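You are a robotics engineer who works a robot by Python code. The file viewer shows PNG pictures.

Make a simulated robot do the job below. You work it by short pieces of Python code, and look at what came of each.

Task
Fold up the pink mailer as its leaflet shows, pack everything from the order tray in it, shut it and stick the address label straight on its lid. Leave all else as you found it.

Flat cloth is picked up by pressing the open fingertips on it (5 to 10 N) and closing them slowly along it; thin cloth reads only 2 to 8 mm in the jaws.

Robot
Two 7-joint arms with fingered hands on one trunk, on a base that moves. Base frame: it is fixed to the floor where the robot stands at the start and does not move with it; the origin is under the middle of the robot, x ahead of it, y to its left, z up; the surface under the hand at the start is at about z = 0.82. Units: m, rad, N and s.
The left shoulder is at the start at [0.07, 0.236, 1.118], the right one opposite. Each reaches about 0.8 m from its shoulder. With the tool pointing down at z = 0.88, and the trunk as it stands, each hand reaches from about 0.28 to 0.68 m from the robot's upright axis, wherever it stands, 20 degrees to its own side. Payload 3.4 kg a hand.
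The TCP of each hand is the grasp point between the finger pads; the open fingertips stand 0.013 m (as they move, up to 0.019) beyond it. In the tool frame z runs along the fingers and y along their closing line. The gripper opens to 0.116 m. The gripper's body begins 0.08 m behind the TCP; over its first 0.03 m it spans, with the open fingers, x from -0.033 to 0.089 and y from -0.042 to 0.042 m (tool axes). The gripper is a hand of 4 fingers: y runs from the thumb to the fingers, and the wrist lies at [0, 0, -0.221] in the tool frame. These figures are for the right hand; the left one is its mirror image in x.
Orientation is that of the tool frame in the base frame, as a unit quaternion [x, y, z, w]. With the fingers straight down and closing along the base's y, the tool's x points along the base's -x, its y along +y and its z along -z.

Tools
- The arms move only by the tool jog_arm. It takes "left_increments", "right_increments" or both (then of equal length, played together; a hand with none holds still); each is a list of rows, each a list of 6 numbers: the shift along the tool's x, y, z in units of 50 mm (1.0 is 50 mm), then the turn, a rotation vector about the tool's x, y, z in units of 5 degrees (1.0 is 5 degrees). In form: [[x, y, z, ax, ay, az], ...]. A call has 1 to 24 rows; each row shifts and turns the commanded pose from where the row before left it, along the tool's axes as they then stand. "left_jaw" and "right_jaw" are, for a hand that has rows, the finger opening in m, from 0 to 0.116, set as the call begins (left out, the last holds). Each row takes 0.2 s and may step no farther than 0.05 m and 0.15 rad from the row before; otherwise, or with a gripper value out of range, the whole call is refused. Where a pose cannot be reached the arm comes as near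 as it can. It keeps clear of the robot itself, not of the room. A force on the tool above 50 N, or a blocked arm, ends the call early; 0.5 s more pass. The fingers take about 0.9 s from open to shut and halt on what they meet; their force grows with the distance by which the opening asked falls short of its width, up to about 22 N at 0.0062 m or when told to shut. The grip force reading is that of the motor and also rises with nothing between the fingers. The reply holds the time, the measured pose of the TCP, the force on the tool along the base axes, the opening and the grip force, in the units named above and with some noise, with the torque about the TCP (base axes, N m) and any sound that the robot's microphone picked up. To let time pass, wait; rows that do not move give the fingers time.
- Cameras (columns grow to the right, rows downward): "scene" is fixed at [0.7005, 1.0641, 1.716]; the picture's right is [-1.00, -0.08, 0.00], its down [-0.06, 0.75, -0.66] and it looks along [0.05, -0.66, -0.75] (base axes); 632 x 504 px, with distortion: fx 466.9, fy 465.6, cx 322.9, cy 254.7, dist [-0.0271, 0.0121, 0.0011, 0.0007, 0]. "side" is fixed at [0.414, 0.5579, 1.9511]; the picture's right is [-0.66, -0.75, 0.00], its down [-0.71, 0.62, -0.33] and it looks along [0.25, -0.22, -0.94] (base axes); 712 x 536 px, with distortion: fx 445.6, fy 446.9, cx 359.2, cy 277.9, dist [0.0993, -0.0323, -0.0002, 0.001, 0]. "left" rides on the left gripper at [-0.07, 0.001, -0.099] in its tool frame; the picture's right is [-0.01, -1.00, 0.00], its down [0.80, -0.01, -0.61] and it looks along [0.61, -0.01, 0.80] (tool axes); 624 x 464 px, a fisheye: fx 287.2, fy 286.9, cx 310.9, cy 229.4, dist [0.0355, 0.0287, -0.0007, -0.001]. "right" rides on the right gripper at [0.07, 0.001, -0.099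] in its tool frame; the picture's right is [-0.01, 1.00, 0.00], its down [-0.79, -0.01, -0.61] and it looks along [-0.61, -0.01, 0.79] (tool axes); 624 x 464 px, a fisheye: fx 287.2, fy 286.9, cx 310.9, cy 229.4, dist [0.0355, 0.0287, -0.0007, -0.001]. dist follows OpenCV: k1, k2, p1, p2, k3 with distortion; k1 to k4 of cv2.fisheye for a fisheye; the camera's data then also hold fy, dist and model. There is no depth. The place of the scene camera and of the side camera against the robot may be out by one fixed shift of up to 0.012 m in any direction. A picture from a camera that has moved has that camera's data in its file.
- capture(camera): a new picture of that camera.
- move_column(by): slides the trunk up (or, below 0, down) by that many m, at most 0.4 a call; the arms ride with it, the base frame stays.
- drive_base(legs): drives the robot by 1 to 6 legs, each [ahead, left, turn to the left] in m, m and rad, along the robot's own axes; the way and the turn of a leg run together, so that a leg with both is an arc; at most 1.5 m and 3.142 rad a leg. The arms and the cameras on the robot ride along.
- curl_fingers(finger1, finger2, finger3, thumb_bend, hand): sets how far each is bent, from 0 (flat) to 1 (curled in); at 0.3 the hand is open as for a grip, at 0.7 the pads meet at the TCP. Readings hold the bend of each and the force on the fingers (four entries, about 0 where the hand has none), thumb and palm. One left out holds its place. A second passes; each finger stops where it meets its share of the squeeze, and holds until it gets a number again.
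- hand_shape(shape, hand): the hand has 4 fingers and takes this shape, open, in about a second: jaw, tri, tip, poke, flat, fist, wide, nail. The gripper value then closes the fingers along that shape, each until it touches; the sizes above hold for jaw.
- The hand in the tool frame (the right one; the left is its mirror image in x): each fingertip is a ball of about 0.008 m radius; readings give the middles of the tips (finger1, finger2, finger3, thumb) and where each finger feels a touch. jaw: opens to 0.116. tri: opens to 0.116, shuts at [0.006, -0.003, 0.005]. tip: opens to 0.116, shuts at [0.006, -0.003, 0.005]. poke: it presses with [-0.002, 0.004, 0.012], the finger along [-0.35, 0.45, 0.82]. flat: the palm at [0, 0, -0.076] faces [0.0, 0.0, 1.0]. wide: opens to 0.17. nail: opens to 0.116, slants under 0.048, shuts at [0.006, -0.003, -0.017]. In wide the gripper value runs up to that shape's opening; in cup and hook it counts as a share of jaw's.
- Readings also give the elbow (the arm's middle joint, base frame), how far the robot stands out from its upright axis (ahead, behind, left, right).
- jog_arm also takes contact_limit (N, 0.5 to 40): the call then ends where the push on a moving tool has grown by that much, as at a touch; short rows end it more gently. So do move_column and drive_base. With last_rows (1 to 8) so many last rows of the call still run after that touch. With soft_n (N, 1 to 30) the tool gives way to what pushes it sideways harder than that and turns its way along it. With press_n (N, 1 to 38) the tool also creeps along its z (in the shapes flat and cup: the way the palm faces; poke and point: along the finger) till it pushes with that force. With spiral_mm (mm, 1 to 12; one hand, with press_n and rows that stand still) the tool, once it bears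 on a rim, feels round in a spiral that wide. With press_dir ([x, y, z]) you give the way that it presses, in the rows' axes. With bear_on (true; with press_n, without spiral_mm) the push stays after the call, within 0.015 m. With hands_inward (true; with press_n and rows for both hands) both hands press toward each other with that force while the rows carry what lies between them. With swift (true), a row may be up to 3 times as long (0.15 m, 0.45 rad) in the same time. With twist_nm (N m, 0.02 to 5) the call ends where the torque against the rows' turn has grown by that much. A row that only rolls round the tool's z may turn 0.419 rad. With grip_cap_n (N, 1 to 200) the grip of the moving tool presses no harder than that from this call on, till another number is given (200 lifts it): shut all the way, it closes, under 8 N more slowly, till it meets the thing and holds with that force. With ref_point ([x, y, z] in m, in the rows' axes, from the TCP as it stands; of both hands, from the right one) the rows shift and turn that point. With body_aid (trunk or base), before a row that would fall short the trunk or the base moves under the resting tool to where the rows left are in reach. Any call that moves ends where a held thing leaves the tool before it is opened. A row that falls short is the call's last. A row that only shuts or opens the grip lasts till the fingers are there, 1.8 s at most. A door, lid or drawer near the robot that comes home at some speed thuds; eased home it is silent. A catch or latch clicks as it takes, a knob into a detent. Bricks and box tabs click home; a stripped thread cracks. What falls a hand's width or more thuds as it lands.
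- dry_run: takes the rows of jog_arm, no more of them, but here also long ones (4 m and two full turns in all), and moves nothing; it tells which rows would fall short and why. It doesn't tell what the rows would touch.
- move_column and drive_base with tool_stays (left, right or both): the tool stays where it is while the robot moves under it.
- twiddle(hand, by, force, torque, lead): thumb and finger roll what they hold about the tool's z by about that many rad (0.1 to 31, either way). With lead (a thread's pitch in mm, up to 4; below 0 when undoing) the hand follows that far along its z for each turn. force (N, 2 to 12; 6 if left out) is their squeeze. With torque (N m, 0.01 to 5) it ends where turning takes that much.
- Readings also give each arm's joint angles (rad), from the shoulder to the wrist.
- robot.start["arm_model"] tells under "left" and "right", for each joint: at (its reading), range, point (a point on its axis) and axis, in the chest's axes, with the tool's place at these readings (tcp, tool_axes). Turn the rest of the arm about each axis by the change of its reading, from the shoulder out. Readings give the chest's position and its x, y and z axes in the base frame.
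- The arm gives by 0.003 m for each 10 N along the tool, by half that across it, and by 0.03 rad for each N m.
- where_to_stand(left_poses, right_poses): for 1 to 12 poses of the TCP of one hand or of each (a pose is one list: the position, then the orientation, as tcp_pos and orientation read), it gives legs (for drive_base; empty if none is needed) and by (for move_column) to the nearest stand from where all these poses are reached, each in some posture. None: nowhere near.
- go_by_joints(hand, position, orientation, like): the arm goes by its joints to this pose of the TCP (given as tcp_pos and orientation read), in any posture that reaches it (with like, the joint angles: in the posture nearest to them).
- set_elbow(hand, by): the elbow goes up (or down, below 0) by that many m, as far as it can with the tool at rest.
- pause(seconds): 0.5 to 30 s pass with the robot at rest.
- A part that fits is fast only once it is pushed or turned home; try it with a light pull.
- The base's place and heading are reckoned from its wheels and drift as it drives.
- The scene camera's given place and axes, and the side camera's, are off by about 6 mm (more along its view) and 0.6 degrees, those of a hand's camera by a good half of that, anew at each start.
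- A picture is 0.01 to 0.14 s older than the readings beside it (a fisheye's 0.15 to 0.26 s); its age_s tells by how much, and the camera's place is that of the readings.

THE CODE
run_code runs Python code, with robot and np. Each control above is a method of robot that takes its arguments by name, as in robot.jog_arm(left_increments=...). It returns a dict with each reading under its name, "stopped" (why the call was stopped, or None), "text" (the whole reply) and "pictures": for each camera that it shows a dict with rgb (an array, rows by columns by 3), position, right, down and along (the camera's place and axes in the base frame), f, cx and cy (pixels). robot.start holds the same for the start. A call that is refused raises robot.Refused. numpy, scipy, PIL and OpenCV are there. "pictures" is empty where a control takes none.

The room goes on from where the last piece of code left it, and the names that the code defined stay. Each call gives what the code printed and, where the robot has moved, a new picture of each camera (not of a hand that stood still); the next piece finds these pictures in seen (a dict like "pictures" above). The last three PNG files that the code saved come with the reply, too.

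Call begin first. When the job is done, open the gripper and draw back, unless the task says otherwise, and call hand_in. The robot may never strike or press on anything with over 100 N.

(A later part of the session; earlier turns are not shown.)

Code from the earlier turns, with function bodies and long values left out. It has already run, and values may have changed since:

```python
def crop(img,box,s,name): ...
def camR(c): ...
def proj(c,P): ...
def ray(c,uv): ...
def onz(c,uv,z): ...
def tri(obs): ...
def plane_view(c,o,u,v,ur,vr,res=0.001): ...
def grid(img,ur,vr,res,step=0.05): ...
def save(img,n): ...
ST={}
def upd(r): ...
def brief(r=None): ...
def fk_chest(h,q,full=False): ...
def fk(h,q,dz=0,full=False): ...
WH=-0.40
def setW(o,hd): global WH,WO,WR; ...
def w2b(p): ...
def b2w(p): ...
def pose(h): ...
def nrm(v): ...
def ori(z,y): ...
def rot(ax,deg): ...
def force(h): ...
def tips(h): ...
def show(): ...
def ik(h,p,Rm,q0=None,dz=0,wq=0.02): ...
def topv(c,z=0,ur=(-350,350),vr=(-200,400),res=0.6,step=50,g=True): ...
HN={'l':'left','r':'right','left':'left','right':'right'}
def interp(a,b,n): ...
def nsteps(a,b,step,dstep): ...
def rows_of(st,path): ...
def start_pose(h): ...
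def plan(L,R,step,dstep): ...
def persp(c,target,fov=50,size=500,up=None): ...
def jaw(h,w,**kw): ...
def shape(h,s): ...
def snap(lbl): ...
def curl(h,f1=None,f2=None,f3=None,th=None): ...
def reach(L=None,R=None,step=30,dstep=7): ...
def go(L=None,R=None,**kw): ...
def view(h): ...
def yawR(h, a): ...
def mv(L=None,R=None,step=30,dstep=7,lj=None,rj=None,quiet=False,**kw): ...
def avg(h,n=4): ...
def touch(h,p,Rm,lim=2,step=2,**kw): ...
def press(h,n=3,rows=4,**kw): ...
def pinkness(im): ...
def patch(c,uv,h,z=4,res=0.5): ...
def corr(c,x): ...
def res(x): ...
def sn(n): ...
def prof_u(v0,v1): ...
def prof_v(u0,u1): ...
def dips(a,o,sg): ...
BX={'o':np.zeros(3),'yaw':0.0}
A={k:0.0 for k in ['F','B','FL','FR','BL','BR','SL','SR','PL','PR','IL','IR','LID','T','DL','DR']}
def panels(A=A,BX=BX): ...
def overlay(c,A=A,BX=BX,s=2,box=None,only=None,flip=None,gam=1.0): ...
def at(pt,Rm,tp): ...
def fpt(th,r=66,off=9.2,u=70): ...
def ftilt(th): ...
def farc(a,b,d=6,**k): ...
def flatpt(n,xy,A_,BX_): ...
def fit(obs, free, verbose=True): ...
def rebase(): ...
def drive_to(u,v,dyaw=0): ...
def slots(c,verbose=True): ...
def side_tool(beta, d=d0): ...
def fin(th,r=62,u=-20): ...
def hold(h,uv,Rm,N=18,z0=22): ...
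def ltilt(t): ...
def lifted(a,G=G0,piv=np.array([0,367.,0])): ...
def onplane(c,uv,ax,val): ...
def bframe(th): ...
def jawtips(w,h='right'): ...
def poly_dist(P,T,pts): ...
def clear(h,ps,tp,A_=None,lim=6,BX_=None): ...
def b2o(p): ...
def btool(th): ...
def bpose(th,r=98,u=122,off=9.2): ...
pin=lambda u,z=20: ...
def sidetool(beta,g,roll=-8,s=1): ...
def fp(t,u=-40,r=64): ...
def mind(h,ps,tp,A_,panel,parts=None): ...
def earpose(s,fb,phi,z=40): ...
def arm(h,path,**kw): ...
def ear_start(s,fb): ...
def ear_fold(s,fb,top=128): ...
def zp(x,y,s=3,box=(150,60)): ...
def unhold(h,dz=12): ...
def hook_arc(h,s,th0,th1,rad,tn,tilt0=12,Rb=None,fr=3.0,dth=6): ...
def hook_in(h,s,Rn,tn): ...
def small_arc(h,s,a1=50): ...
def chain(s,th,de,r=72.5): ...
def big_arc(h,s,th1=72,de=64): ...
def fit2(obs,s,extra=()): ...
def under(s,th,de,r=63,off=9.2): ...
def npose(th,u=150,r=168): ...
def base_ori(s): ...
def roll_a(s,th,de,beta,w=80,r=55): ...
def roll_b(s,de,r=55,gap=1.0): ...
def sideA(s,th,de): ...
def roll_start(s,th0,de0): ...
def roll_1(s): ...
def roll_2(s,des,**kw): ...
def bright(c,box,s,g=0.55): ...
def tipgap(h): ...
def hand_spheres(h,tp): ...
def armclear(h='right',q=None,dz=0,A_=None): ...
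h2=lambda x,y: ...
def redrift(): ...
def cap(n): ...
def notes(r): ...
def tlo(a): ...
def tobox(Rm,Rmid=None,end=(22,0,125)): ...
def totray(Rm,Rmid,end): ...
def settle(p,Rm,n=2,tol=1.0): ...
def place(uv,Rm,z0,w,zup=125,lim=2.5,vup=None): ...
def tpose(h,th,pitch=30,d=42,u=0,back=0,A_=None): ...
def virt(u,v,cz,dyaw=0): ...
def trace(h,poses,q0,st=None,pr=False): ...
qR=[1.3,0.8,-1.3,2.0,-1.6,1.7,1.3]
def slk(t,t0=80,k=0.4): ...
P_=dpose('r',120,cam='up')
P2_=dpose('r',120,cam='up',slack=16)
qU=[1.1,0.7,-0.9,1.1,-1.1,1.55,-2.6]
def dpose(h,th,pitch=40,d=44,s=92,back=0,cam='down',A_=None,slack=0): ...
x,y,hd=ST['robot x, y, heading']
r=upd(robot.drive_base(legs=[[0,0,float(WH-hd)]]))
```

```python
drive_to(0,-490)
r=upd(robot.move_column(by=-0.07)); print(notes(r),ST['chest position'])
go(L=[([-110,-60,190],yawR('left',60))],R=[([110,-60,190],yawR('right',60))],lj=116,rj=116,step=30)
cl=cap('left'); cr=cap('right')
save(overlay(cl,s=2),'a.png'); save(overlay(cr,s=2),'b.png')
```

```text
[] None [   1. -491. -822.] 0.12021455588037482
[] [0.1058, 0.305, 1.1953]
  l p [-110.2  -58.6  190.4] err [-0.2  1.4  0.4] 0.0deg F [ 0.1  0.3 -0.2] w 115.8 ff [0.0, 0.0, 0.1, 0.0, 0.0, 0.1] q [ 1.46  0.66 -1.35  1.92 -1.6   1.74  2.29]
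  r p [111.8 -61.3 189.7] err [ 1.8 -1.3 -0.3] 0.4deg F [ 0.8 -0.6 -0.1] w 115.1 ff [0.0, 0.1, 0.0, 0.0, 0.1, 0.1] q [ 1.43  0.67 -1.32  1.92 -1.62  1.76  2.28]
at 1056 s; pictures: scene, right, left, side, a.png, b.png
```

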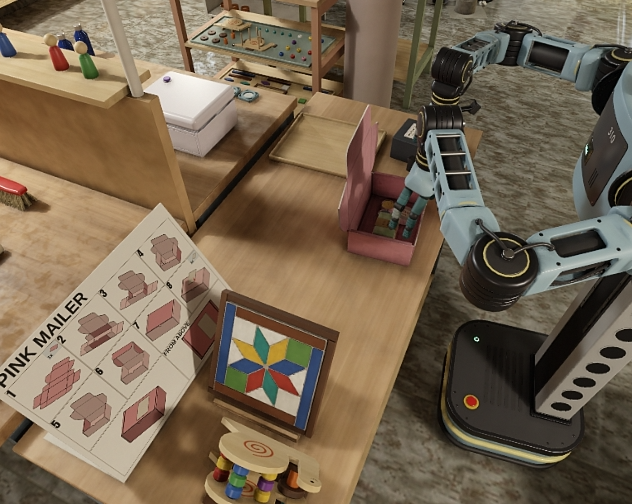

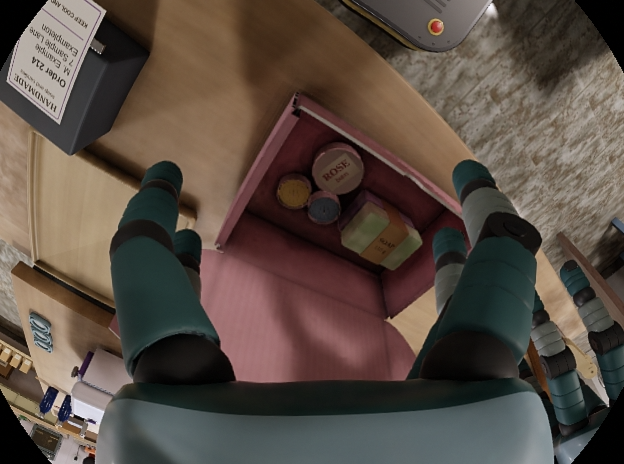

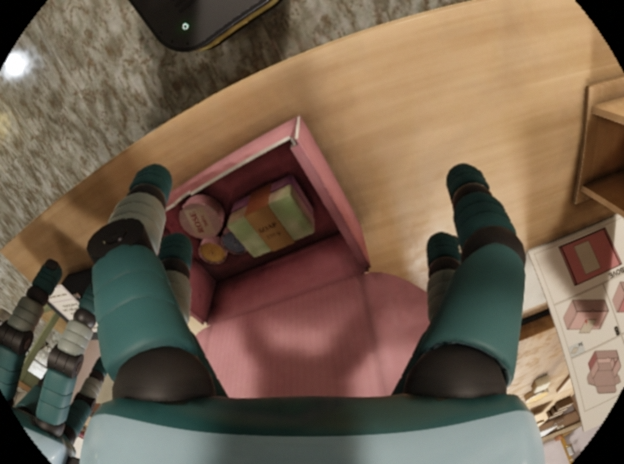

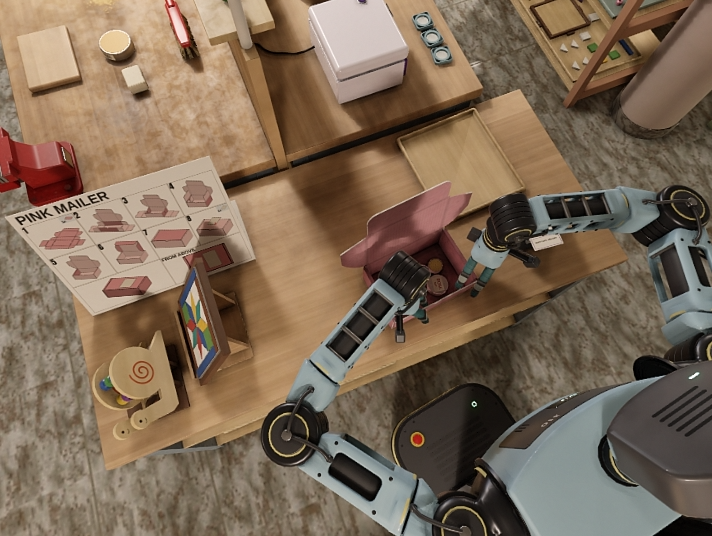

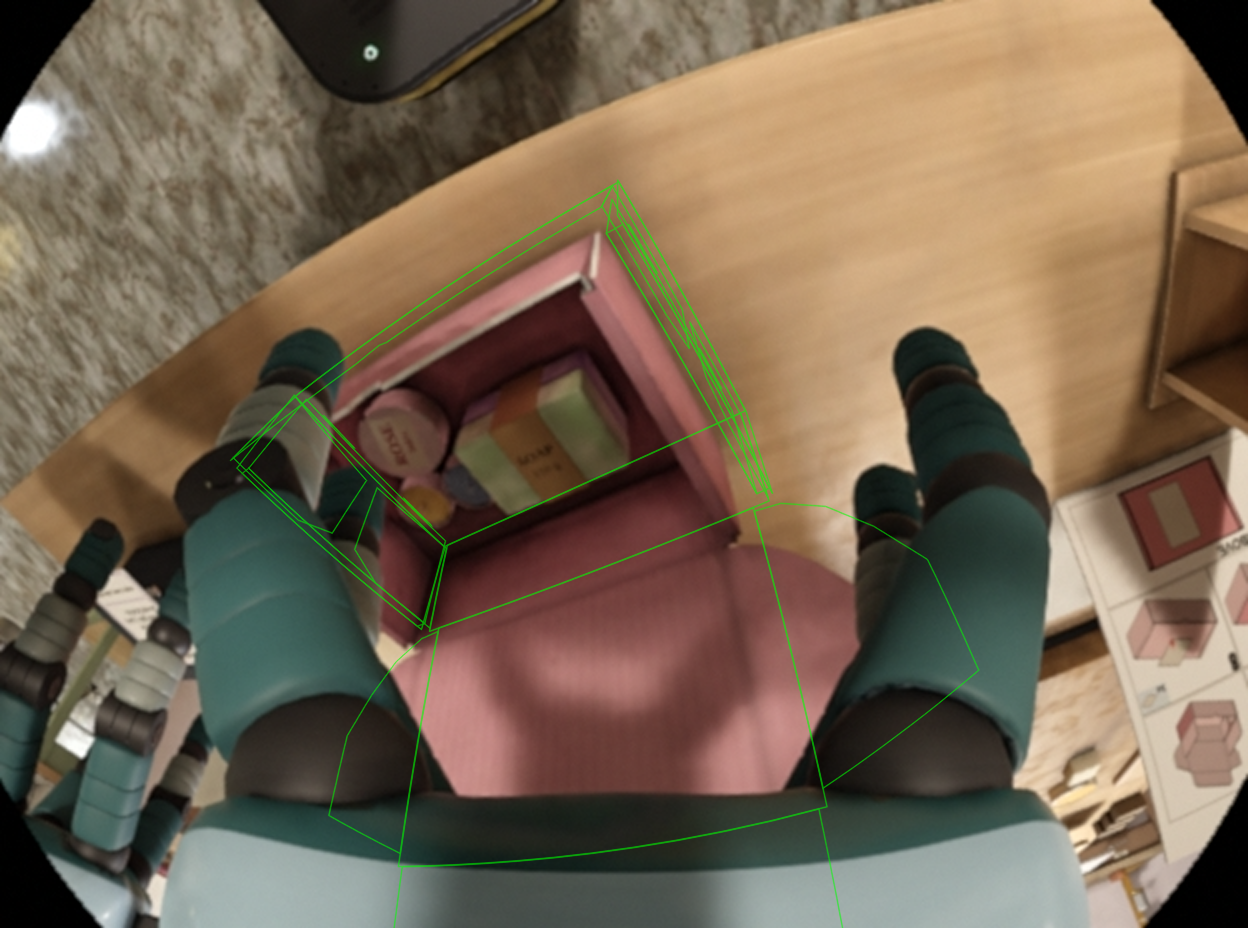

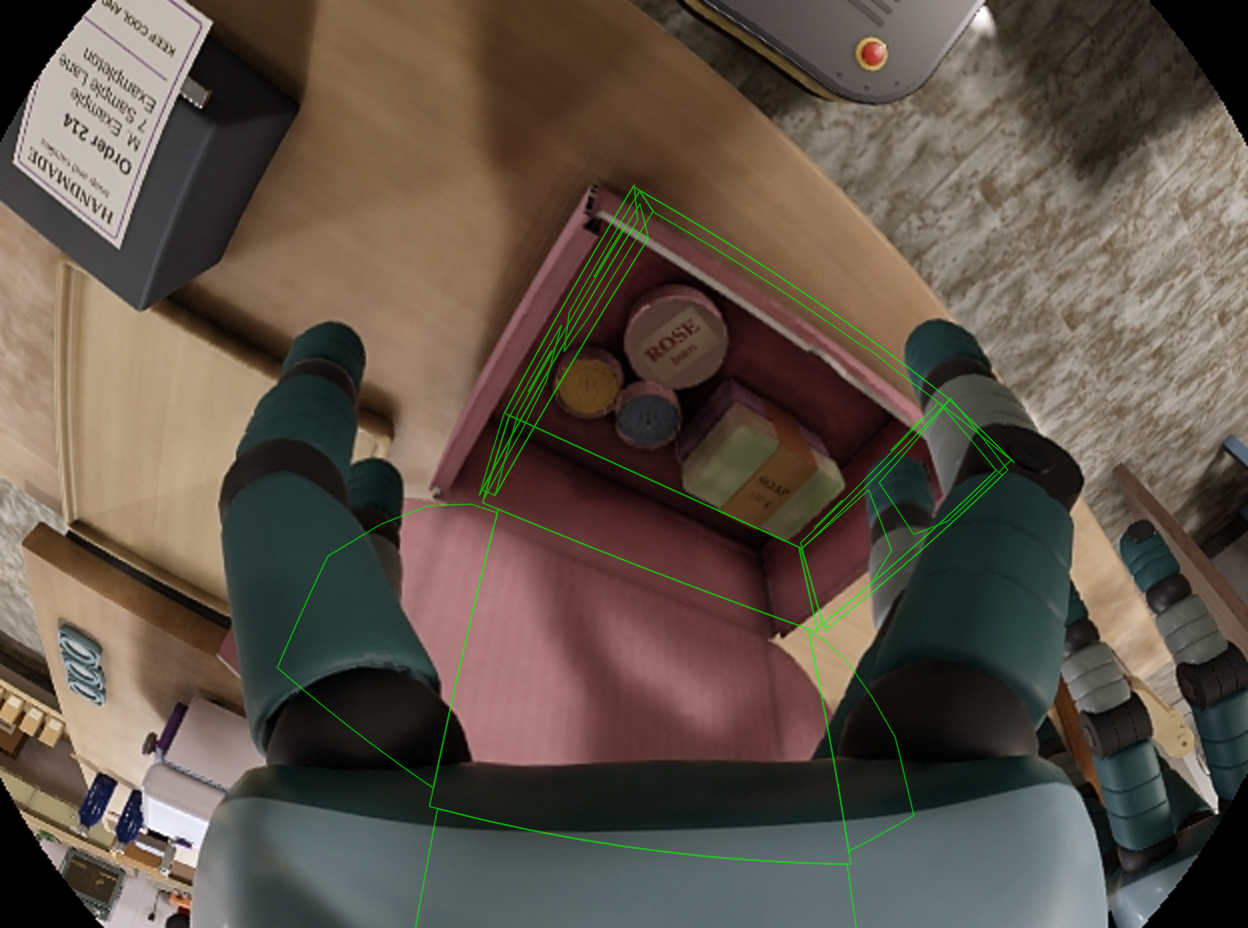

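```python
obs=[(cr,'SR',(118,-77),h2(594,186)),(cr,'F',(114.7,-152.5),h2(597,214)),(cr,'F',(10,-152.5),h2(811,348)),(cr,'SR',(192.5,77),h2(434,484)),(cr,'B',(-114.7,150.4),h2(783,636)),(cr,'base',(-110,74),h2(761,552)),
(cl,'SL',(-118,-77),h2(598,234)),(cl,'SL',(-192.5,-77),h2(593,277)),(cl,'F',(-114.7,-152.5),h2(584,272)),(cl,'F',(-10,-152.5),h2(383,388)),(cl,'B',(-114.7,150.4),h2(738,538)),(cl,'B',(114.7,150.4),h2(413,646))]
fit(obs,['u','v','yaw','F','B'])
save(overlay(cl,s=2),'a.png'); save(overlay(cr,s=2),'b.png')
```

```text
{'u': 20.6, 'v': 13.4, 'yaw': -1.8, 'F': 85.8, 'B': 87.9} res [1.4 1.  1.4 2.7 2.9 2.7 3.6 2.3 0.4 1.7 1.6 0.5]
at 1056 s; pictures: a.png, b.png
```

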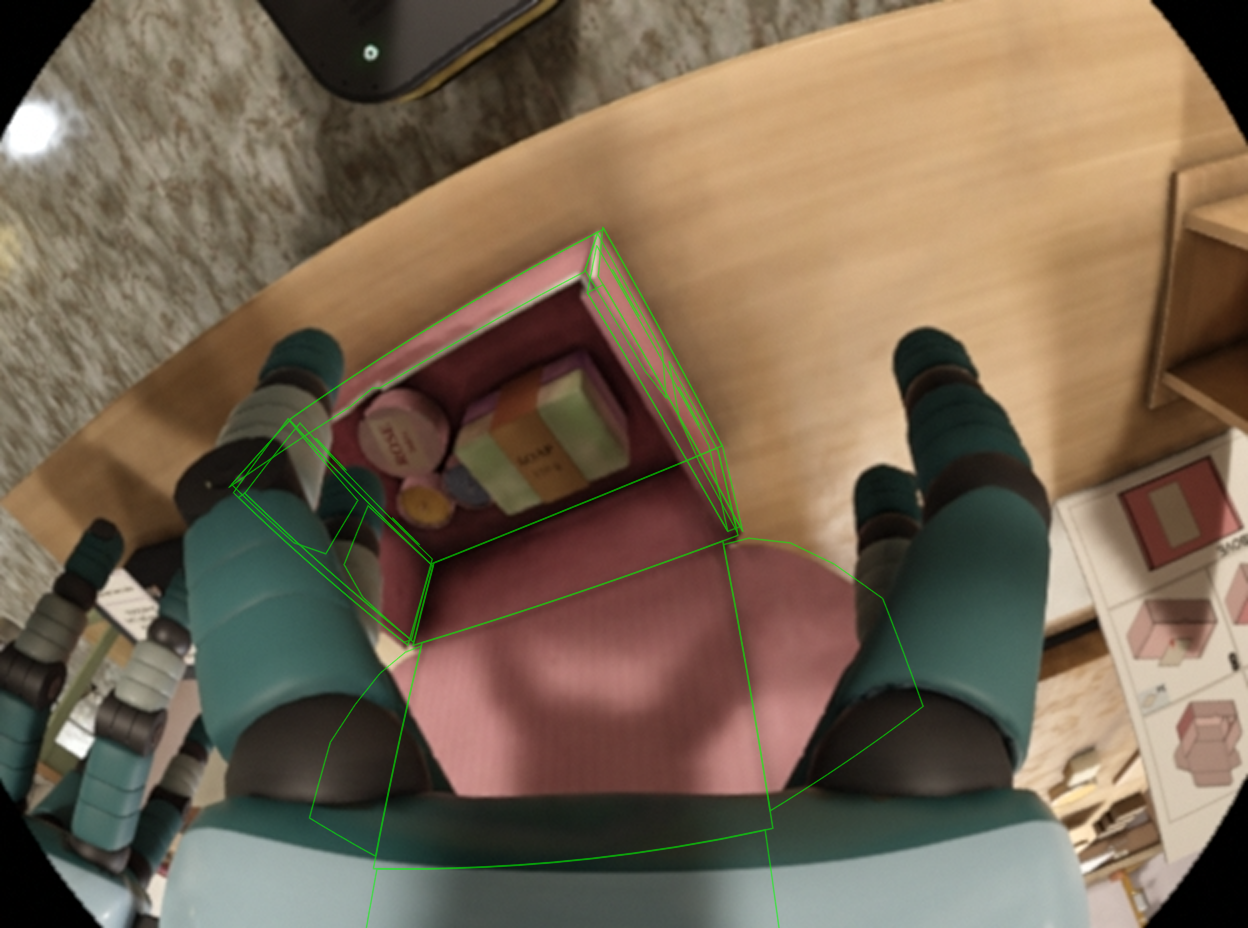

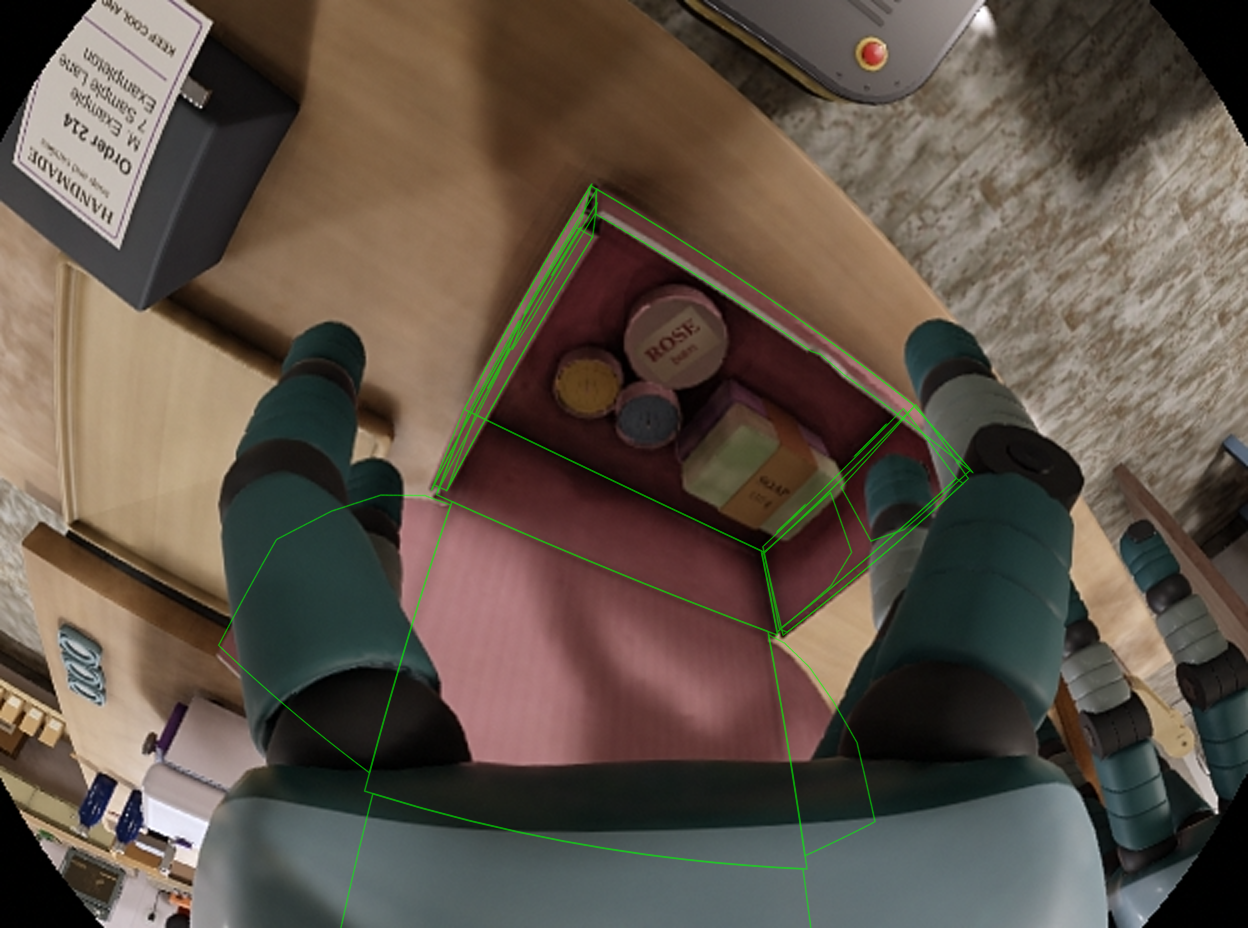

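```python
redrift(); A['DR']=0; A['DL']=0
print(b2w([*ST['robot x, y, heading'][:2],0]),np.degrees(ST['robot x, y, heading'][2]-WH))
def pth(h):
    s=1 if h=='right' else -1
    return [([s*220,-70,230],yawR(h,-20)),([s*270,-50,240],yawR(h,-100)),([s*280,-10,250],yawR(h,-170)),dpose(h,0,45,back=110,cam='up'),dpose(h,0,45,back=70,cam='up')]
go(L=pth('left'),R=pth('right'),lj=50,rj=50,step=30,dstep=8)
cl=cap('left'); cr=cap('right')
save(overlay(cl,s=2),'a.png'); save(overlay(cr,s=2),'b.png')
```

```text
[  -4.4391 -504.782  -822.    ] 1.8866209969486485
  l p [-204.1   82.5  218.9] err [-1.   0.5 -1.5] 0.2deg F [0.  0.3 0.3] w 49.2 ff [0.0, 0.0, 0.1, 0.1, 0.0, 0.1] q [ 1.3   0.66 -1.02  1.   -1.19  1.57 -2.84]
  r p [204.1  81.9 220.4] err [ 1.1 -0.1 -0. ] 0.3deg F [ 0.4  0.2 -0.2] w 50.1 ff [0.0, 0.1, 0.1, 0.0, 0.1, 0.0] q [ 1.26  0.79 -1.    1.08 -1.17  1.57 -2.84]
at 1066 s; pictures: scene, right, left, side, a.png, b.png
```

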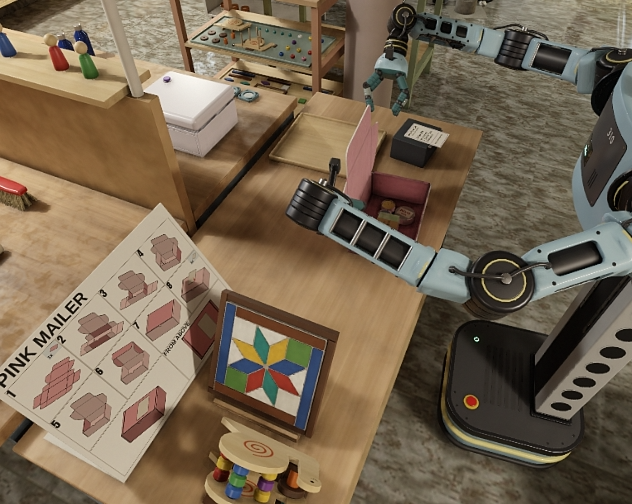

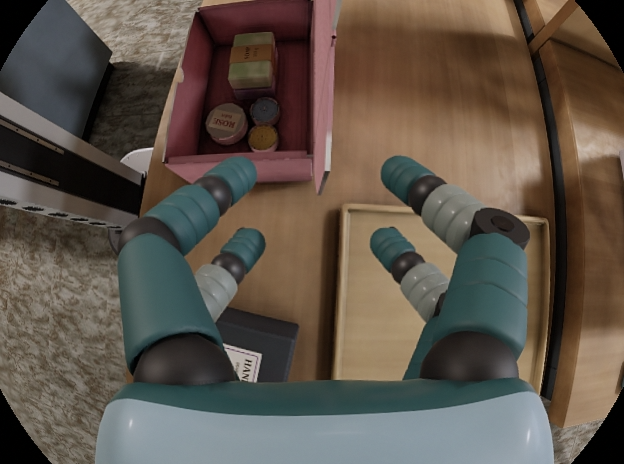

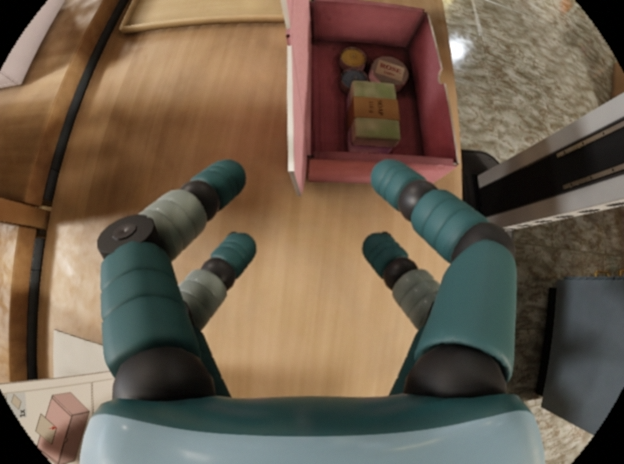

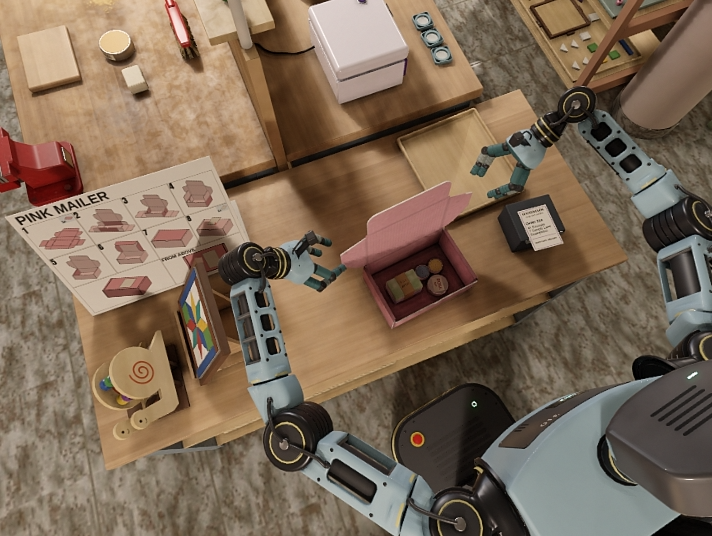

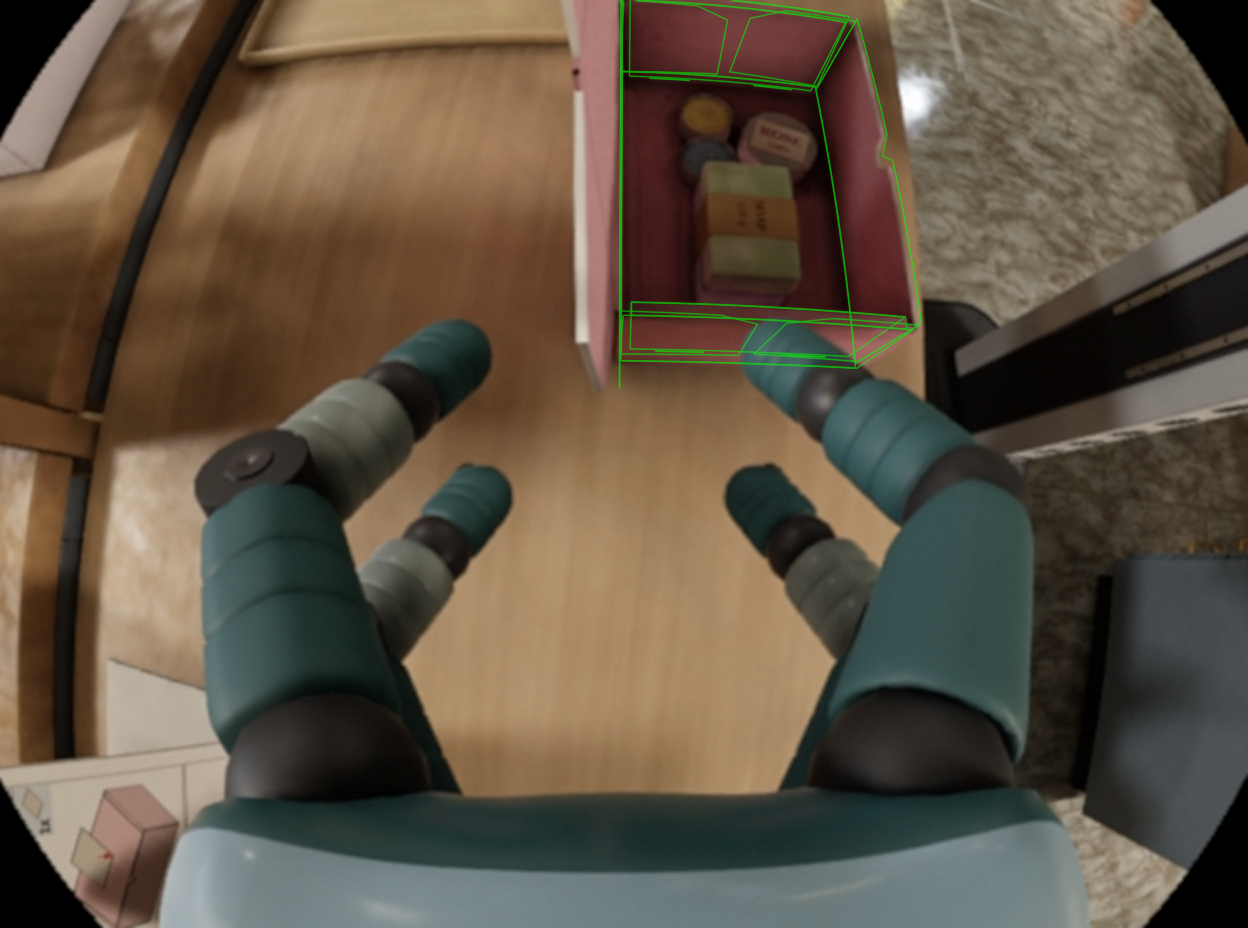

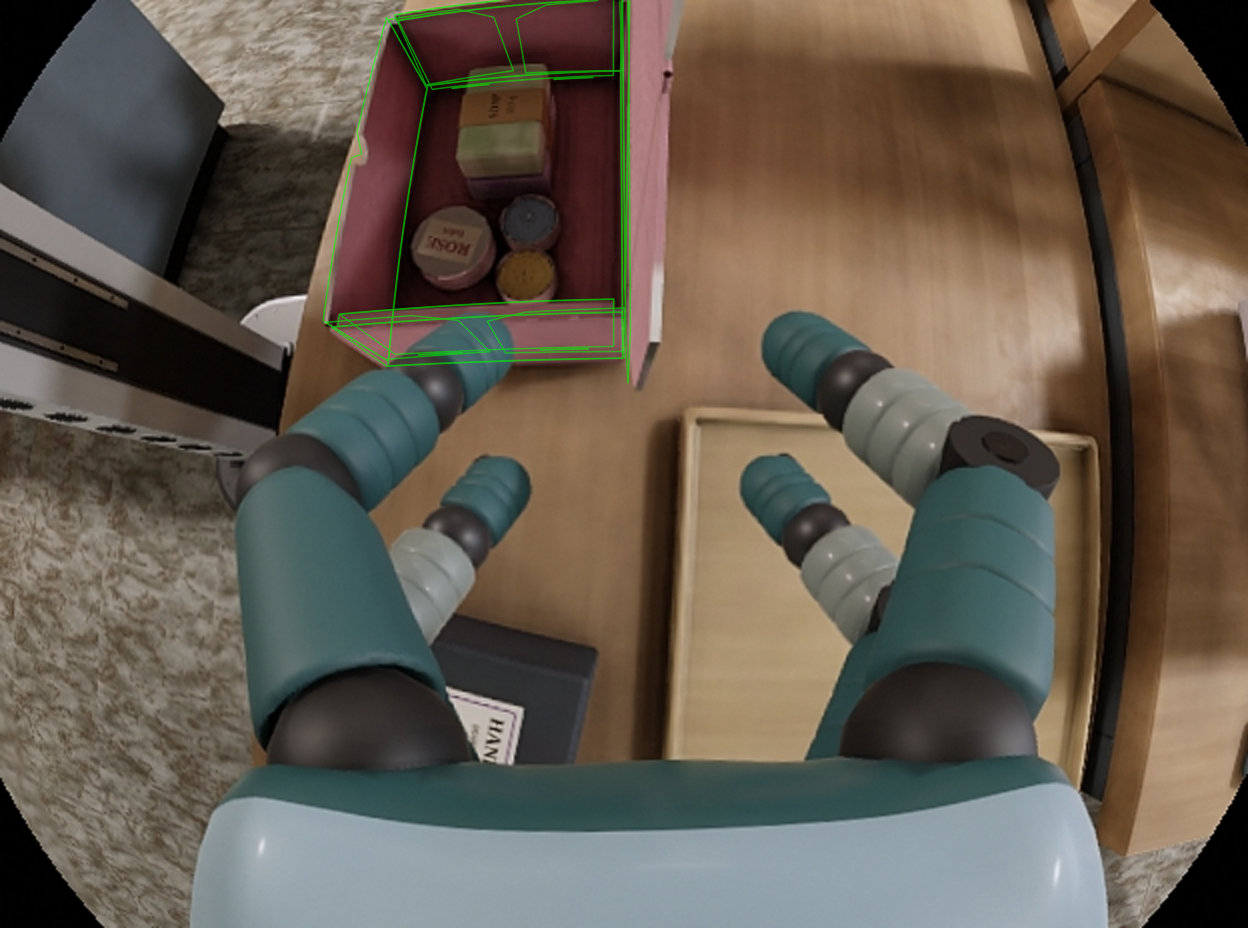

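```python
obs=[(cr,'LID',(106,300),h2(668,74)),(cr,'DR',(172,270),h2(655,343)),(cr,'DR',(172,217),h2(641,388)),(cl,'LID',(-106,300),h2(576,72)),(cl,'DL',(-172,270),h2(582,343)),(cl,'DL',(-172,217),h2(598,387)),
(cr,'F',(114.7,-152.5),h2(327,321)),(cl,'F',(-114.7,-152.5),h2(917,325)),(cr,'F',(-114.7,-152.5),h2(390,19)),(cl,'F',(114.7,-152.5),h2(856,21))]
A['B']=86.5
fit(obs,['LID','DR','DL','u','v','yaw'])
print(A,BX)
go(L=[dpose('l',A['DL'],45,back=60,cam='up'),dpose('l',A['DL'],45,cam='up')],R=[dpose('r',A['DR'],45,back=60,cam='up'),dpose('r',A['DR'],45,cam='up')],lj=36,rj=36,step=12,contact_limit=4)
cl=cap('left'); cr=cap('right')
save(overlay(cl,s=2,only=['LID','DL','T']),'a.png'); save(overlay(cr,s=2,only=['LID','DR','T']),'b.png')
```

```text
{'LID': -0.8, 'DR': 1.1, 'DL': 0.5, 'u': 0.4, 'v': 1.4, 'yaw': -0.4} res [5.6 4.7 1.5 5.6 4.8 1.  1.6 1.  1.5 1.3]
{'F': np.float64(85.8494313384369), 'B': 86.5, 'FL': 90, 'FR': 90, 'BL': 90, 'BR': 90, 'SL': 90, 'SR': 90, 'PL': 90.0, 'PR': 90, 'IL': 90.0, 'IR': 90, 'LID': np.float64(-0.7526440509317194), 'T': 0.0, 'DL': np.float64(0.4912410384047998), 'DR': np.float64(1.1099113897519604)} {'o': array([0.3522, 1.4265, 0.    ]), 'yaw': np.float64(-0.37746704965536776)}
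  l p [-152.4   90.   169.4] err [ 0.2  0.3 -1.3] 0.1deg F [ 0.1 -0.6  0.6] w 34.8 ff [0.0, 0.0, 0.0, 0.0, 0.0, 0.1] q [ 1.25  0.52 -1.06  0.91 -1.23  1.49 -2.84]
  r p [153.5  87.5 170.4] err [-0.9  0.3 -0.3] 0.2deg F [ 0.4 -0.4  1. ] w 35.3 ff [0.0, 0.0, 0.1, 0.1, 0.0, 0.1] q [ 1.19  0.69 -1.03  1.07 -1.21  1.46 -2.78]
at 1070 s; pictures: scene, right, left, side, a.png, b.png
```

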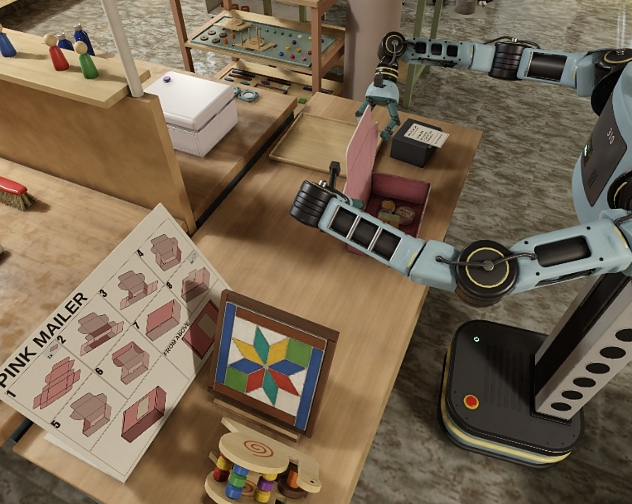

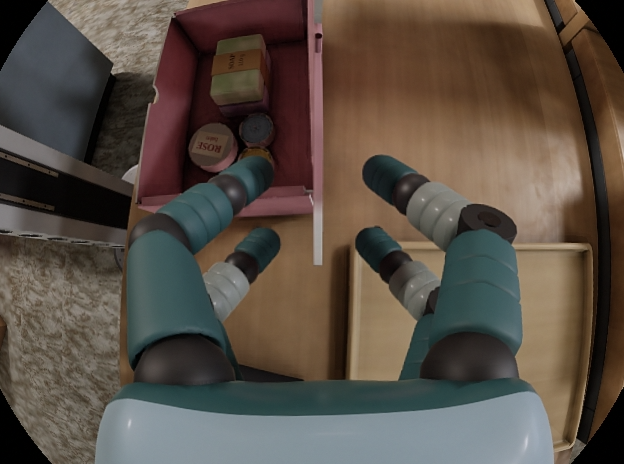

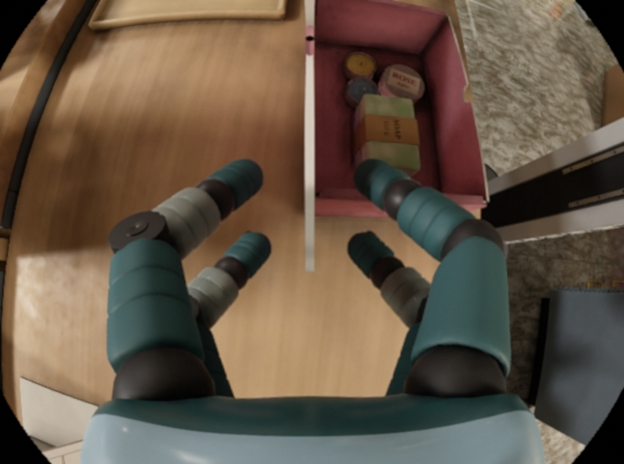

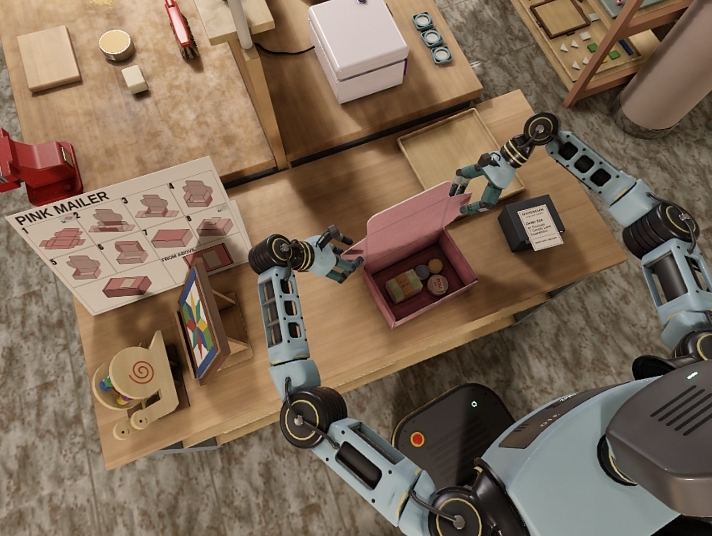

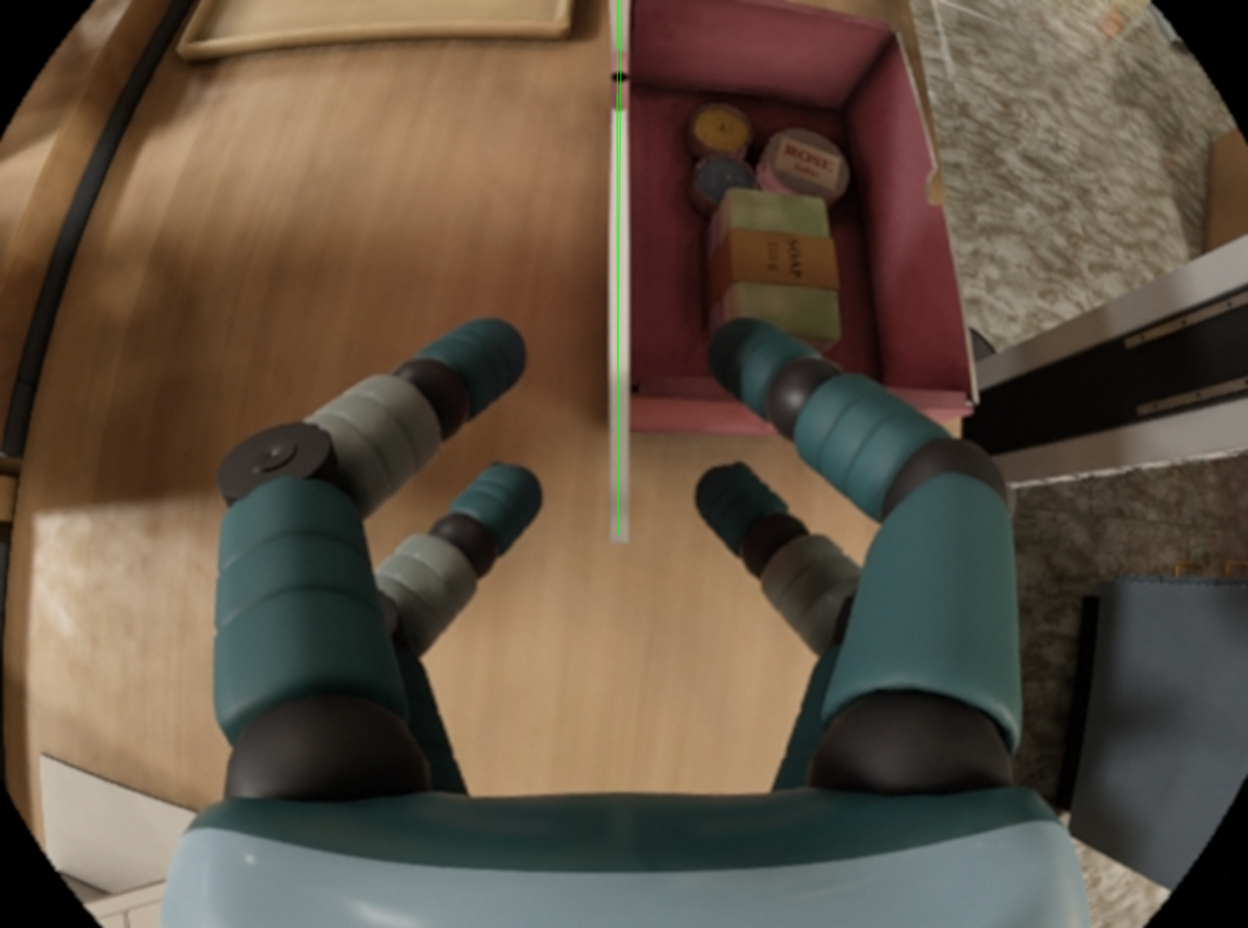

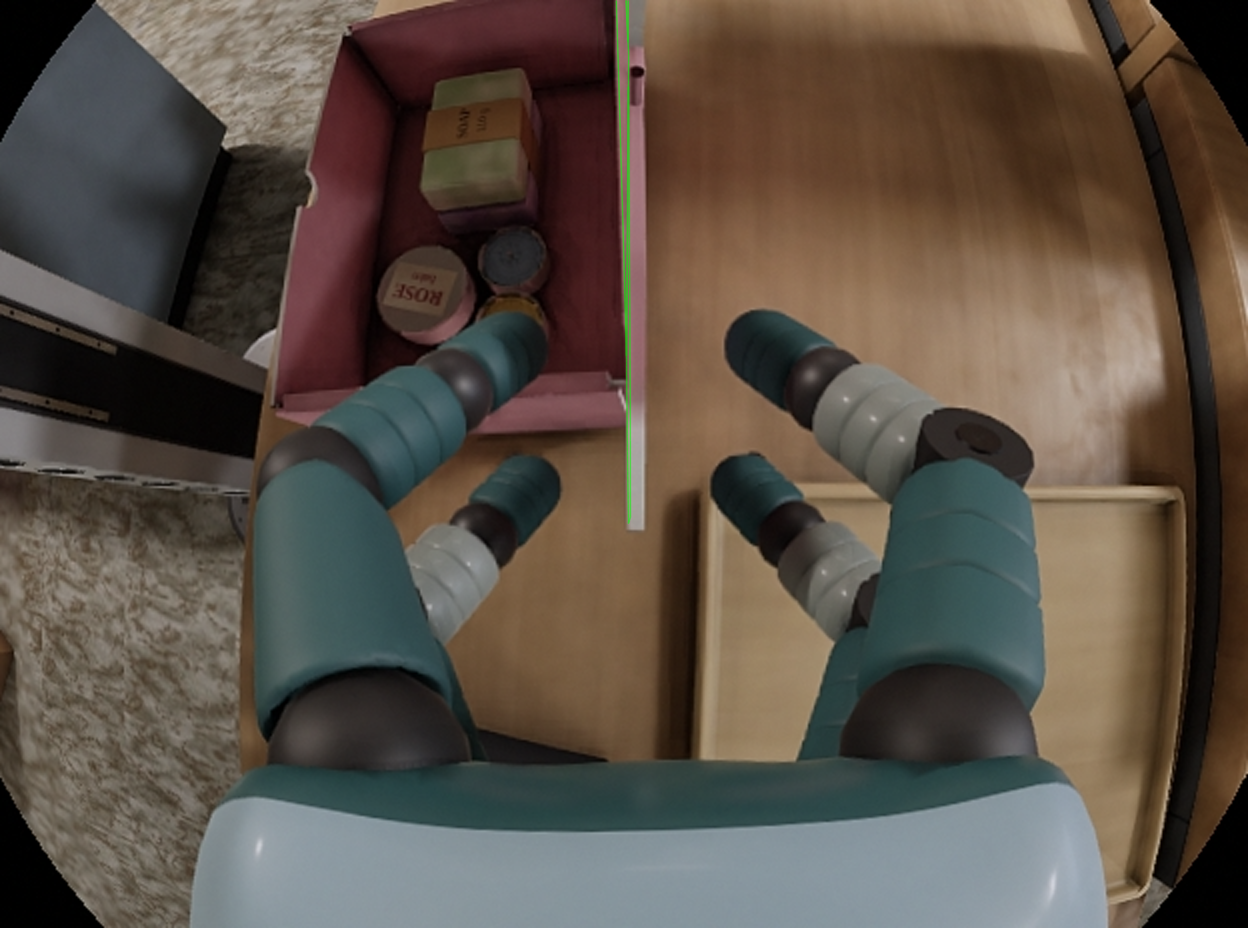

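```python
def dp(h,t,back=0): return dpose(h,t,45,d=41,back=back,cam='up',slack=slk(t,70,0.2))
mv(L=[dp('l',0.5)],R=[dp('r',1)],step=5)
r=upd(robot.jog_arm(left_increments=[[0]*6],right_increments=[[0]*6],left_jaw=0,right_jaw=0,grip_cap_n=16)); r=upd(robot.pause(seconds=0.6)); show()
print(reach(R=[dp('r',t) for t in range(5,134,8)]))
for t0,t1 in [(1,30),(30,60)]:
    r=mv(R=[dp('r',t) for t in np.linspace(t0,t1,7)[1:]],step=10,dstep=5); print(t1,'FL',force('left').round(1),ST['left_finger forces'],ST['right_moment'])
A['DR']=60
cl=cap('left'); cr=cap('right')
save(overlay(cl,s=2),'a.png'); save(overlay(cr,s=2),'b.png')
```

```text
l p [-150.4   90.4  172.2] err [-0.8  0.7  1.5] 0.2deg F [ 0.5  0.2 -0.1] w 34.8 ff [0.1, 0.2, 0.0, 0.0, 0.0, 0.1] q [ 1.25  0.52 -1.06  0.92 -1.23  1.49 -2.83]
  r p [152.3  87.9 171.1] err [0.8 0.6 0.4] 0.3deg F [ 0.3 -0.7  0.2] w 35.3 ff [0.0, 0.0, 0.0, 0.0, 0.1, 0.1] q [ 1.19  0.69 -1.03  1.07 -1.21  1.46 -2.78]
t 1073.7 stopped None chestz 1.2022
  l p [-148.4   89.1  171.4] z [ 0.71 -0.05 -0.71] y [-0.    1.   -0.07] F [ 0.5 -0.4 -0.6] w 0.1 jaw ff [15.0, 14.8, 13.7, 0.1, 16.1, 0.1] q [ 1.25  0.52 -1.06  0.92 -1.23  1.48 -2.83]
  r p [151.8  86.4 169.9] z [-0.71 -0.03 -0.71] y [ 0.03  1.   -0.08] F [-0.1  0.1  0. ] w 0.0 jaw ff [15.8, 15.0, 14.5, 0.0, 15.4, 0.0] q [ 1.19  0.69 -1.03  1.08 -1.21  1.45 -2.77]
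True
  r p [145.1  66.2 172.2] err [-0.2  0.3 -0.1] 0.6deg F [ 1.8 -0.2 -1.8] w 0.2 ff [13.9, 16.5, 13.0, 0.0, 16.5, 0.1] q [ 1.08  1.   -1.06  1.69 -1.45  1.01 -2.05]
30 FL [-1.8  0.5  0. ] [16.0, 14.5, 14.4, 0.0, 15.7, 0.1] [-0.08, -0.06, 0.12]
  r p [128.7  49.5 174.6] err [-0.3 -0.2  1.1] 0.4deg F [ 2.4 -0.2 -1.9] w 0.2 ff [14.1, 16.5, 13.5, 0.1, 15.1, 0.0] q [ 1.09  1.02 -1.14  2.05 -2.12  1.03 -1.  ]
60 FL [-2.7 -0.2 -0.5] [16.2, 14.6, 14.5, 0.0, 15.9, 0.1] [-0.06, 0.0, 0.04]
at 1077 s; pictures: scene, right, left, side, a.png, b.png
```

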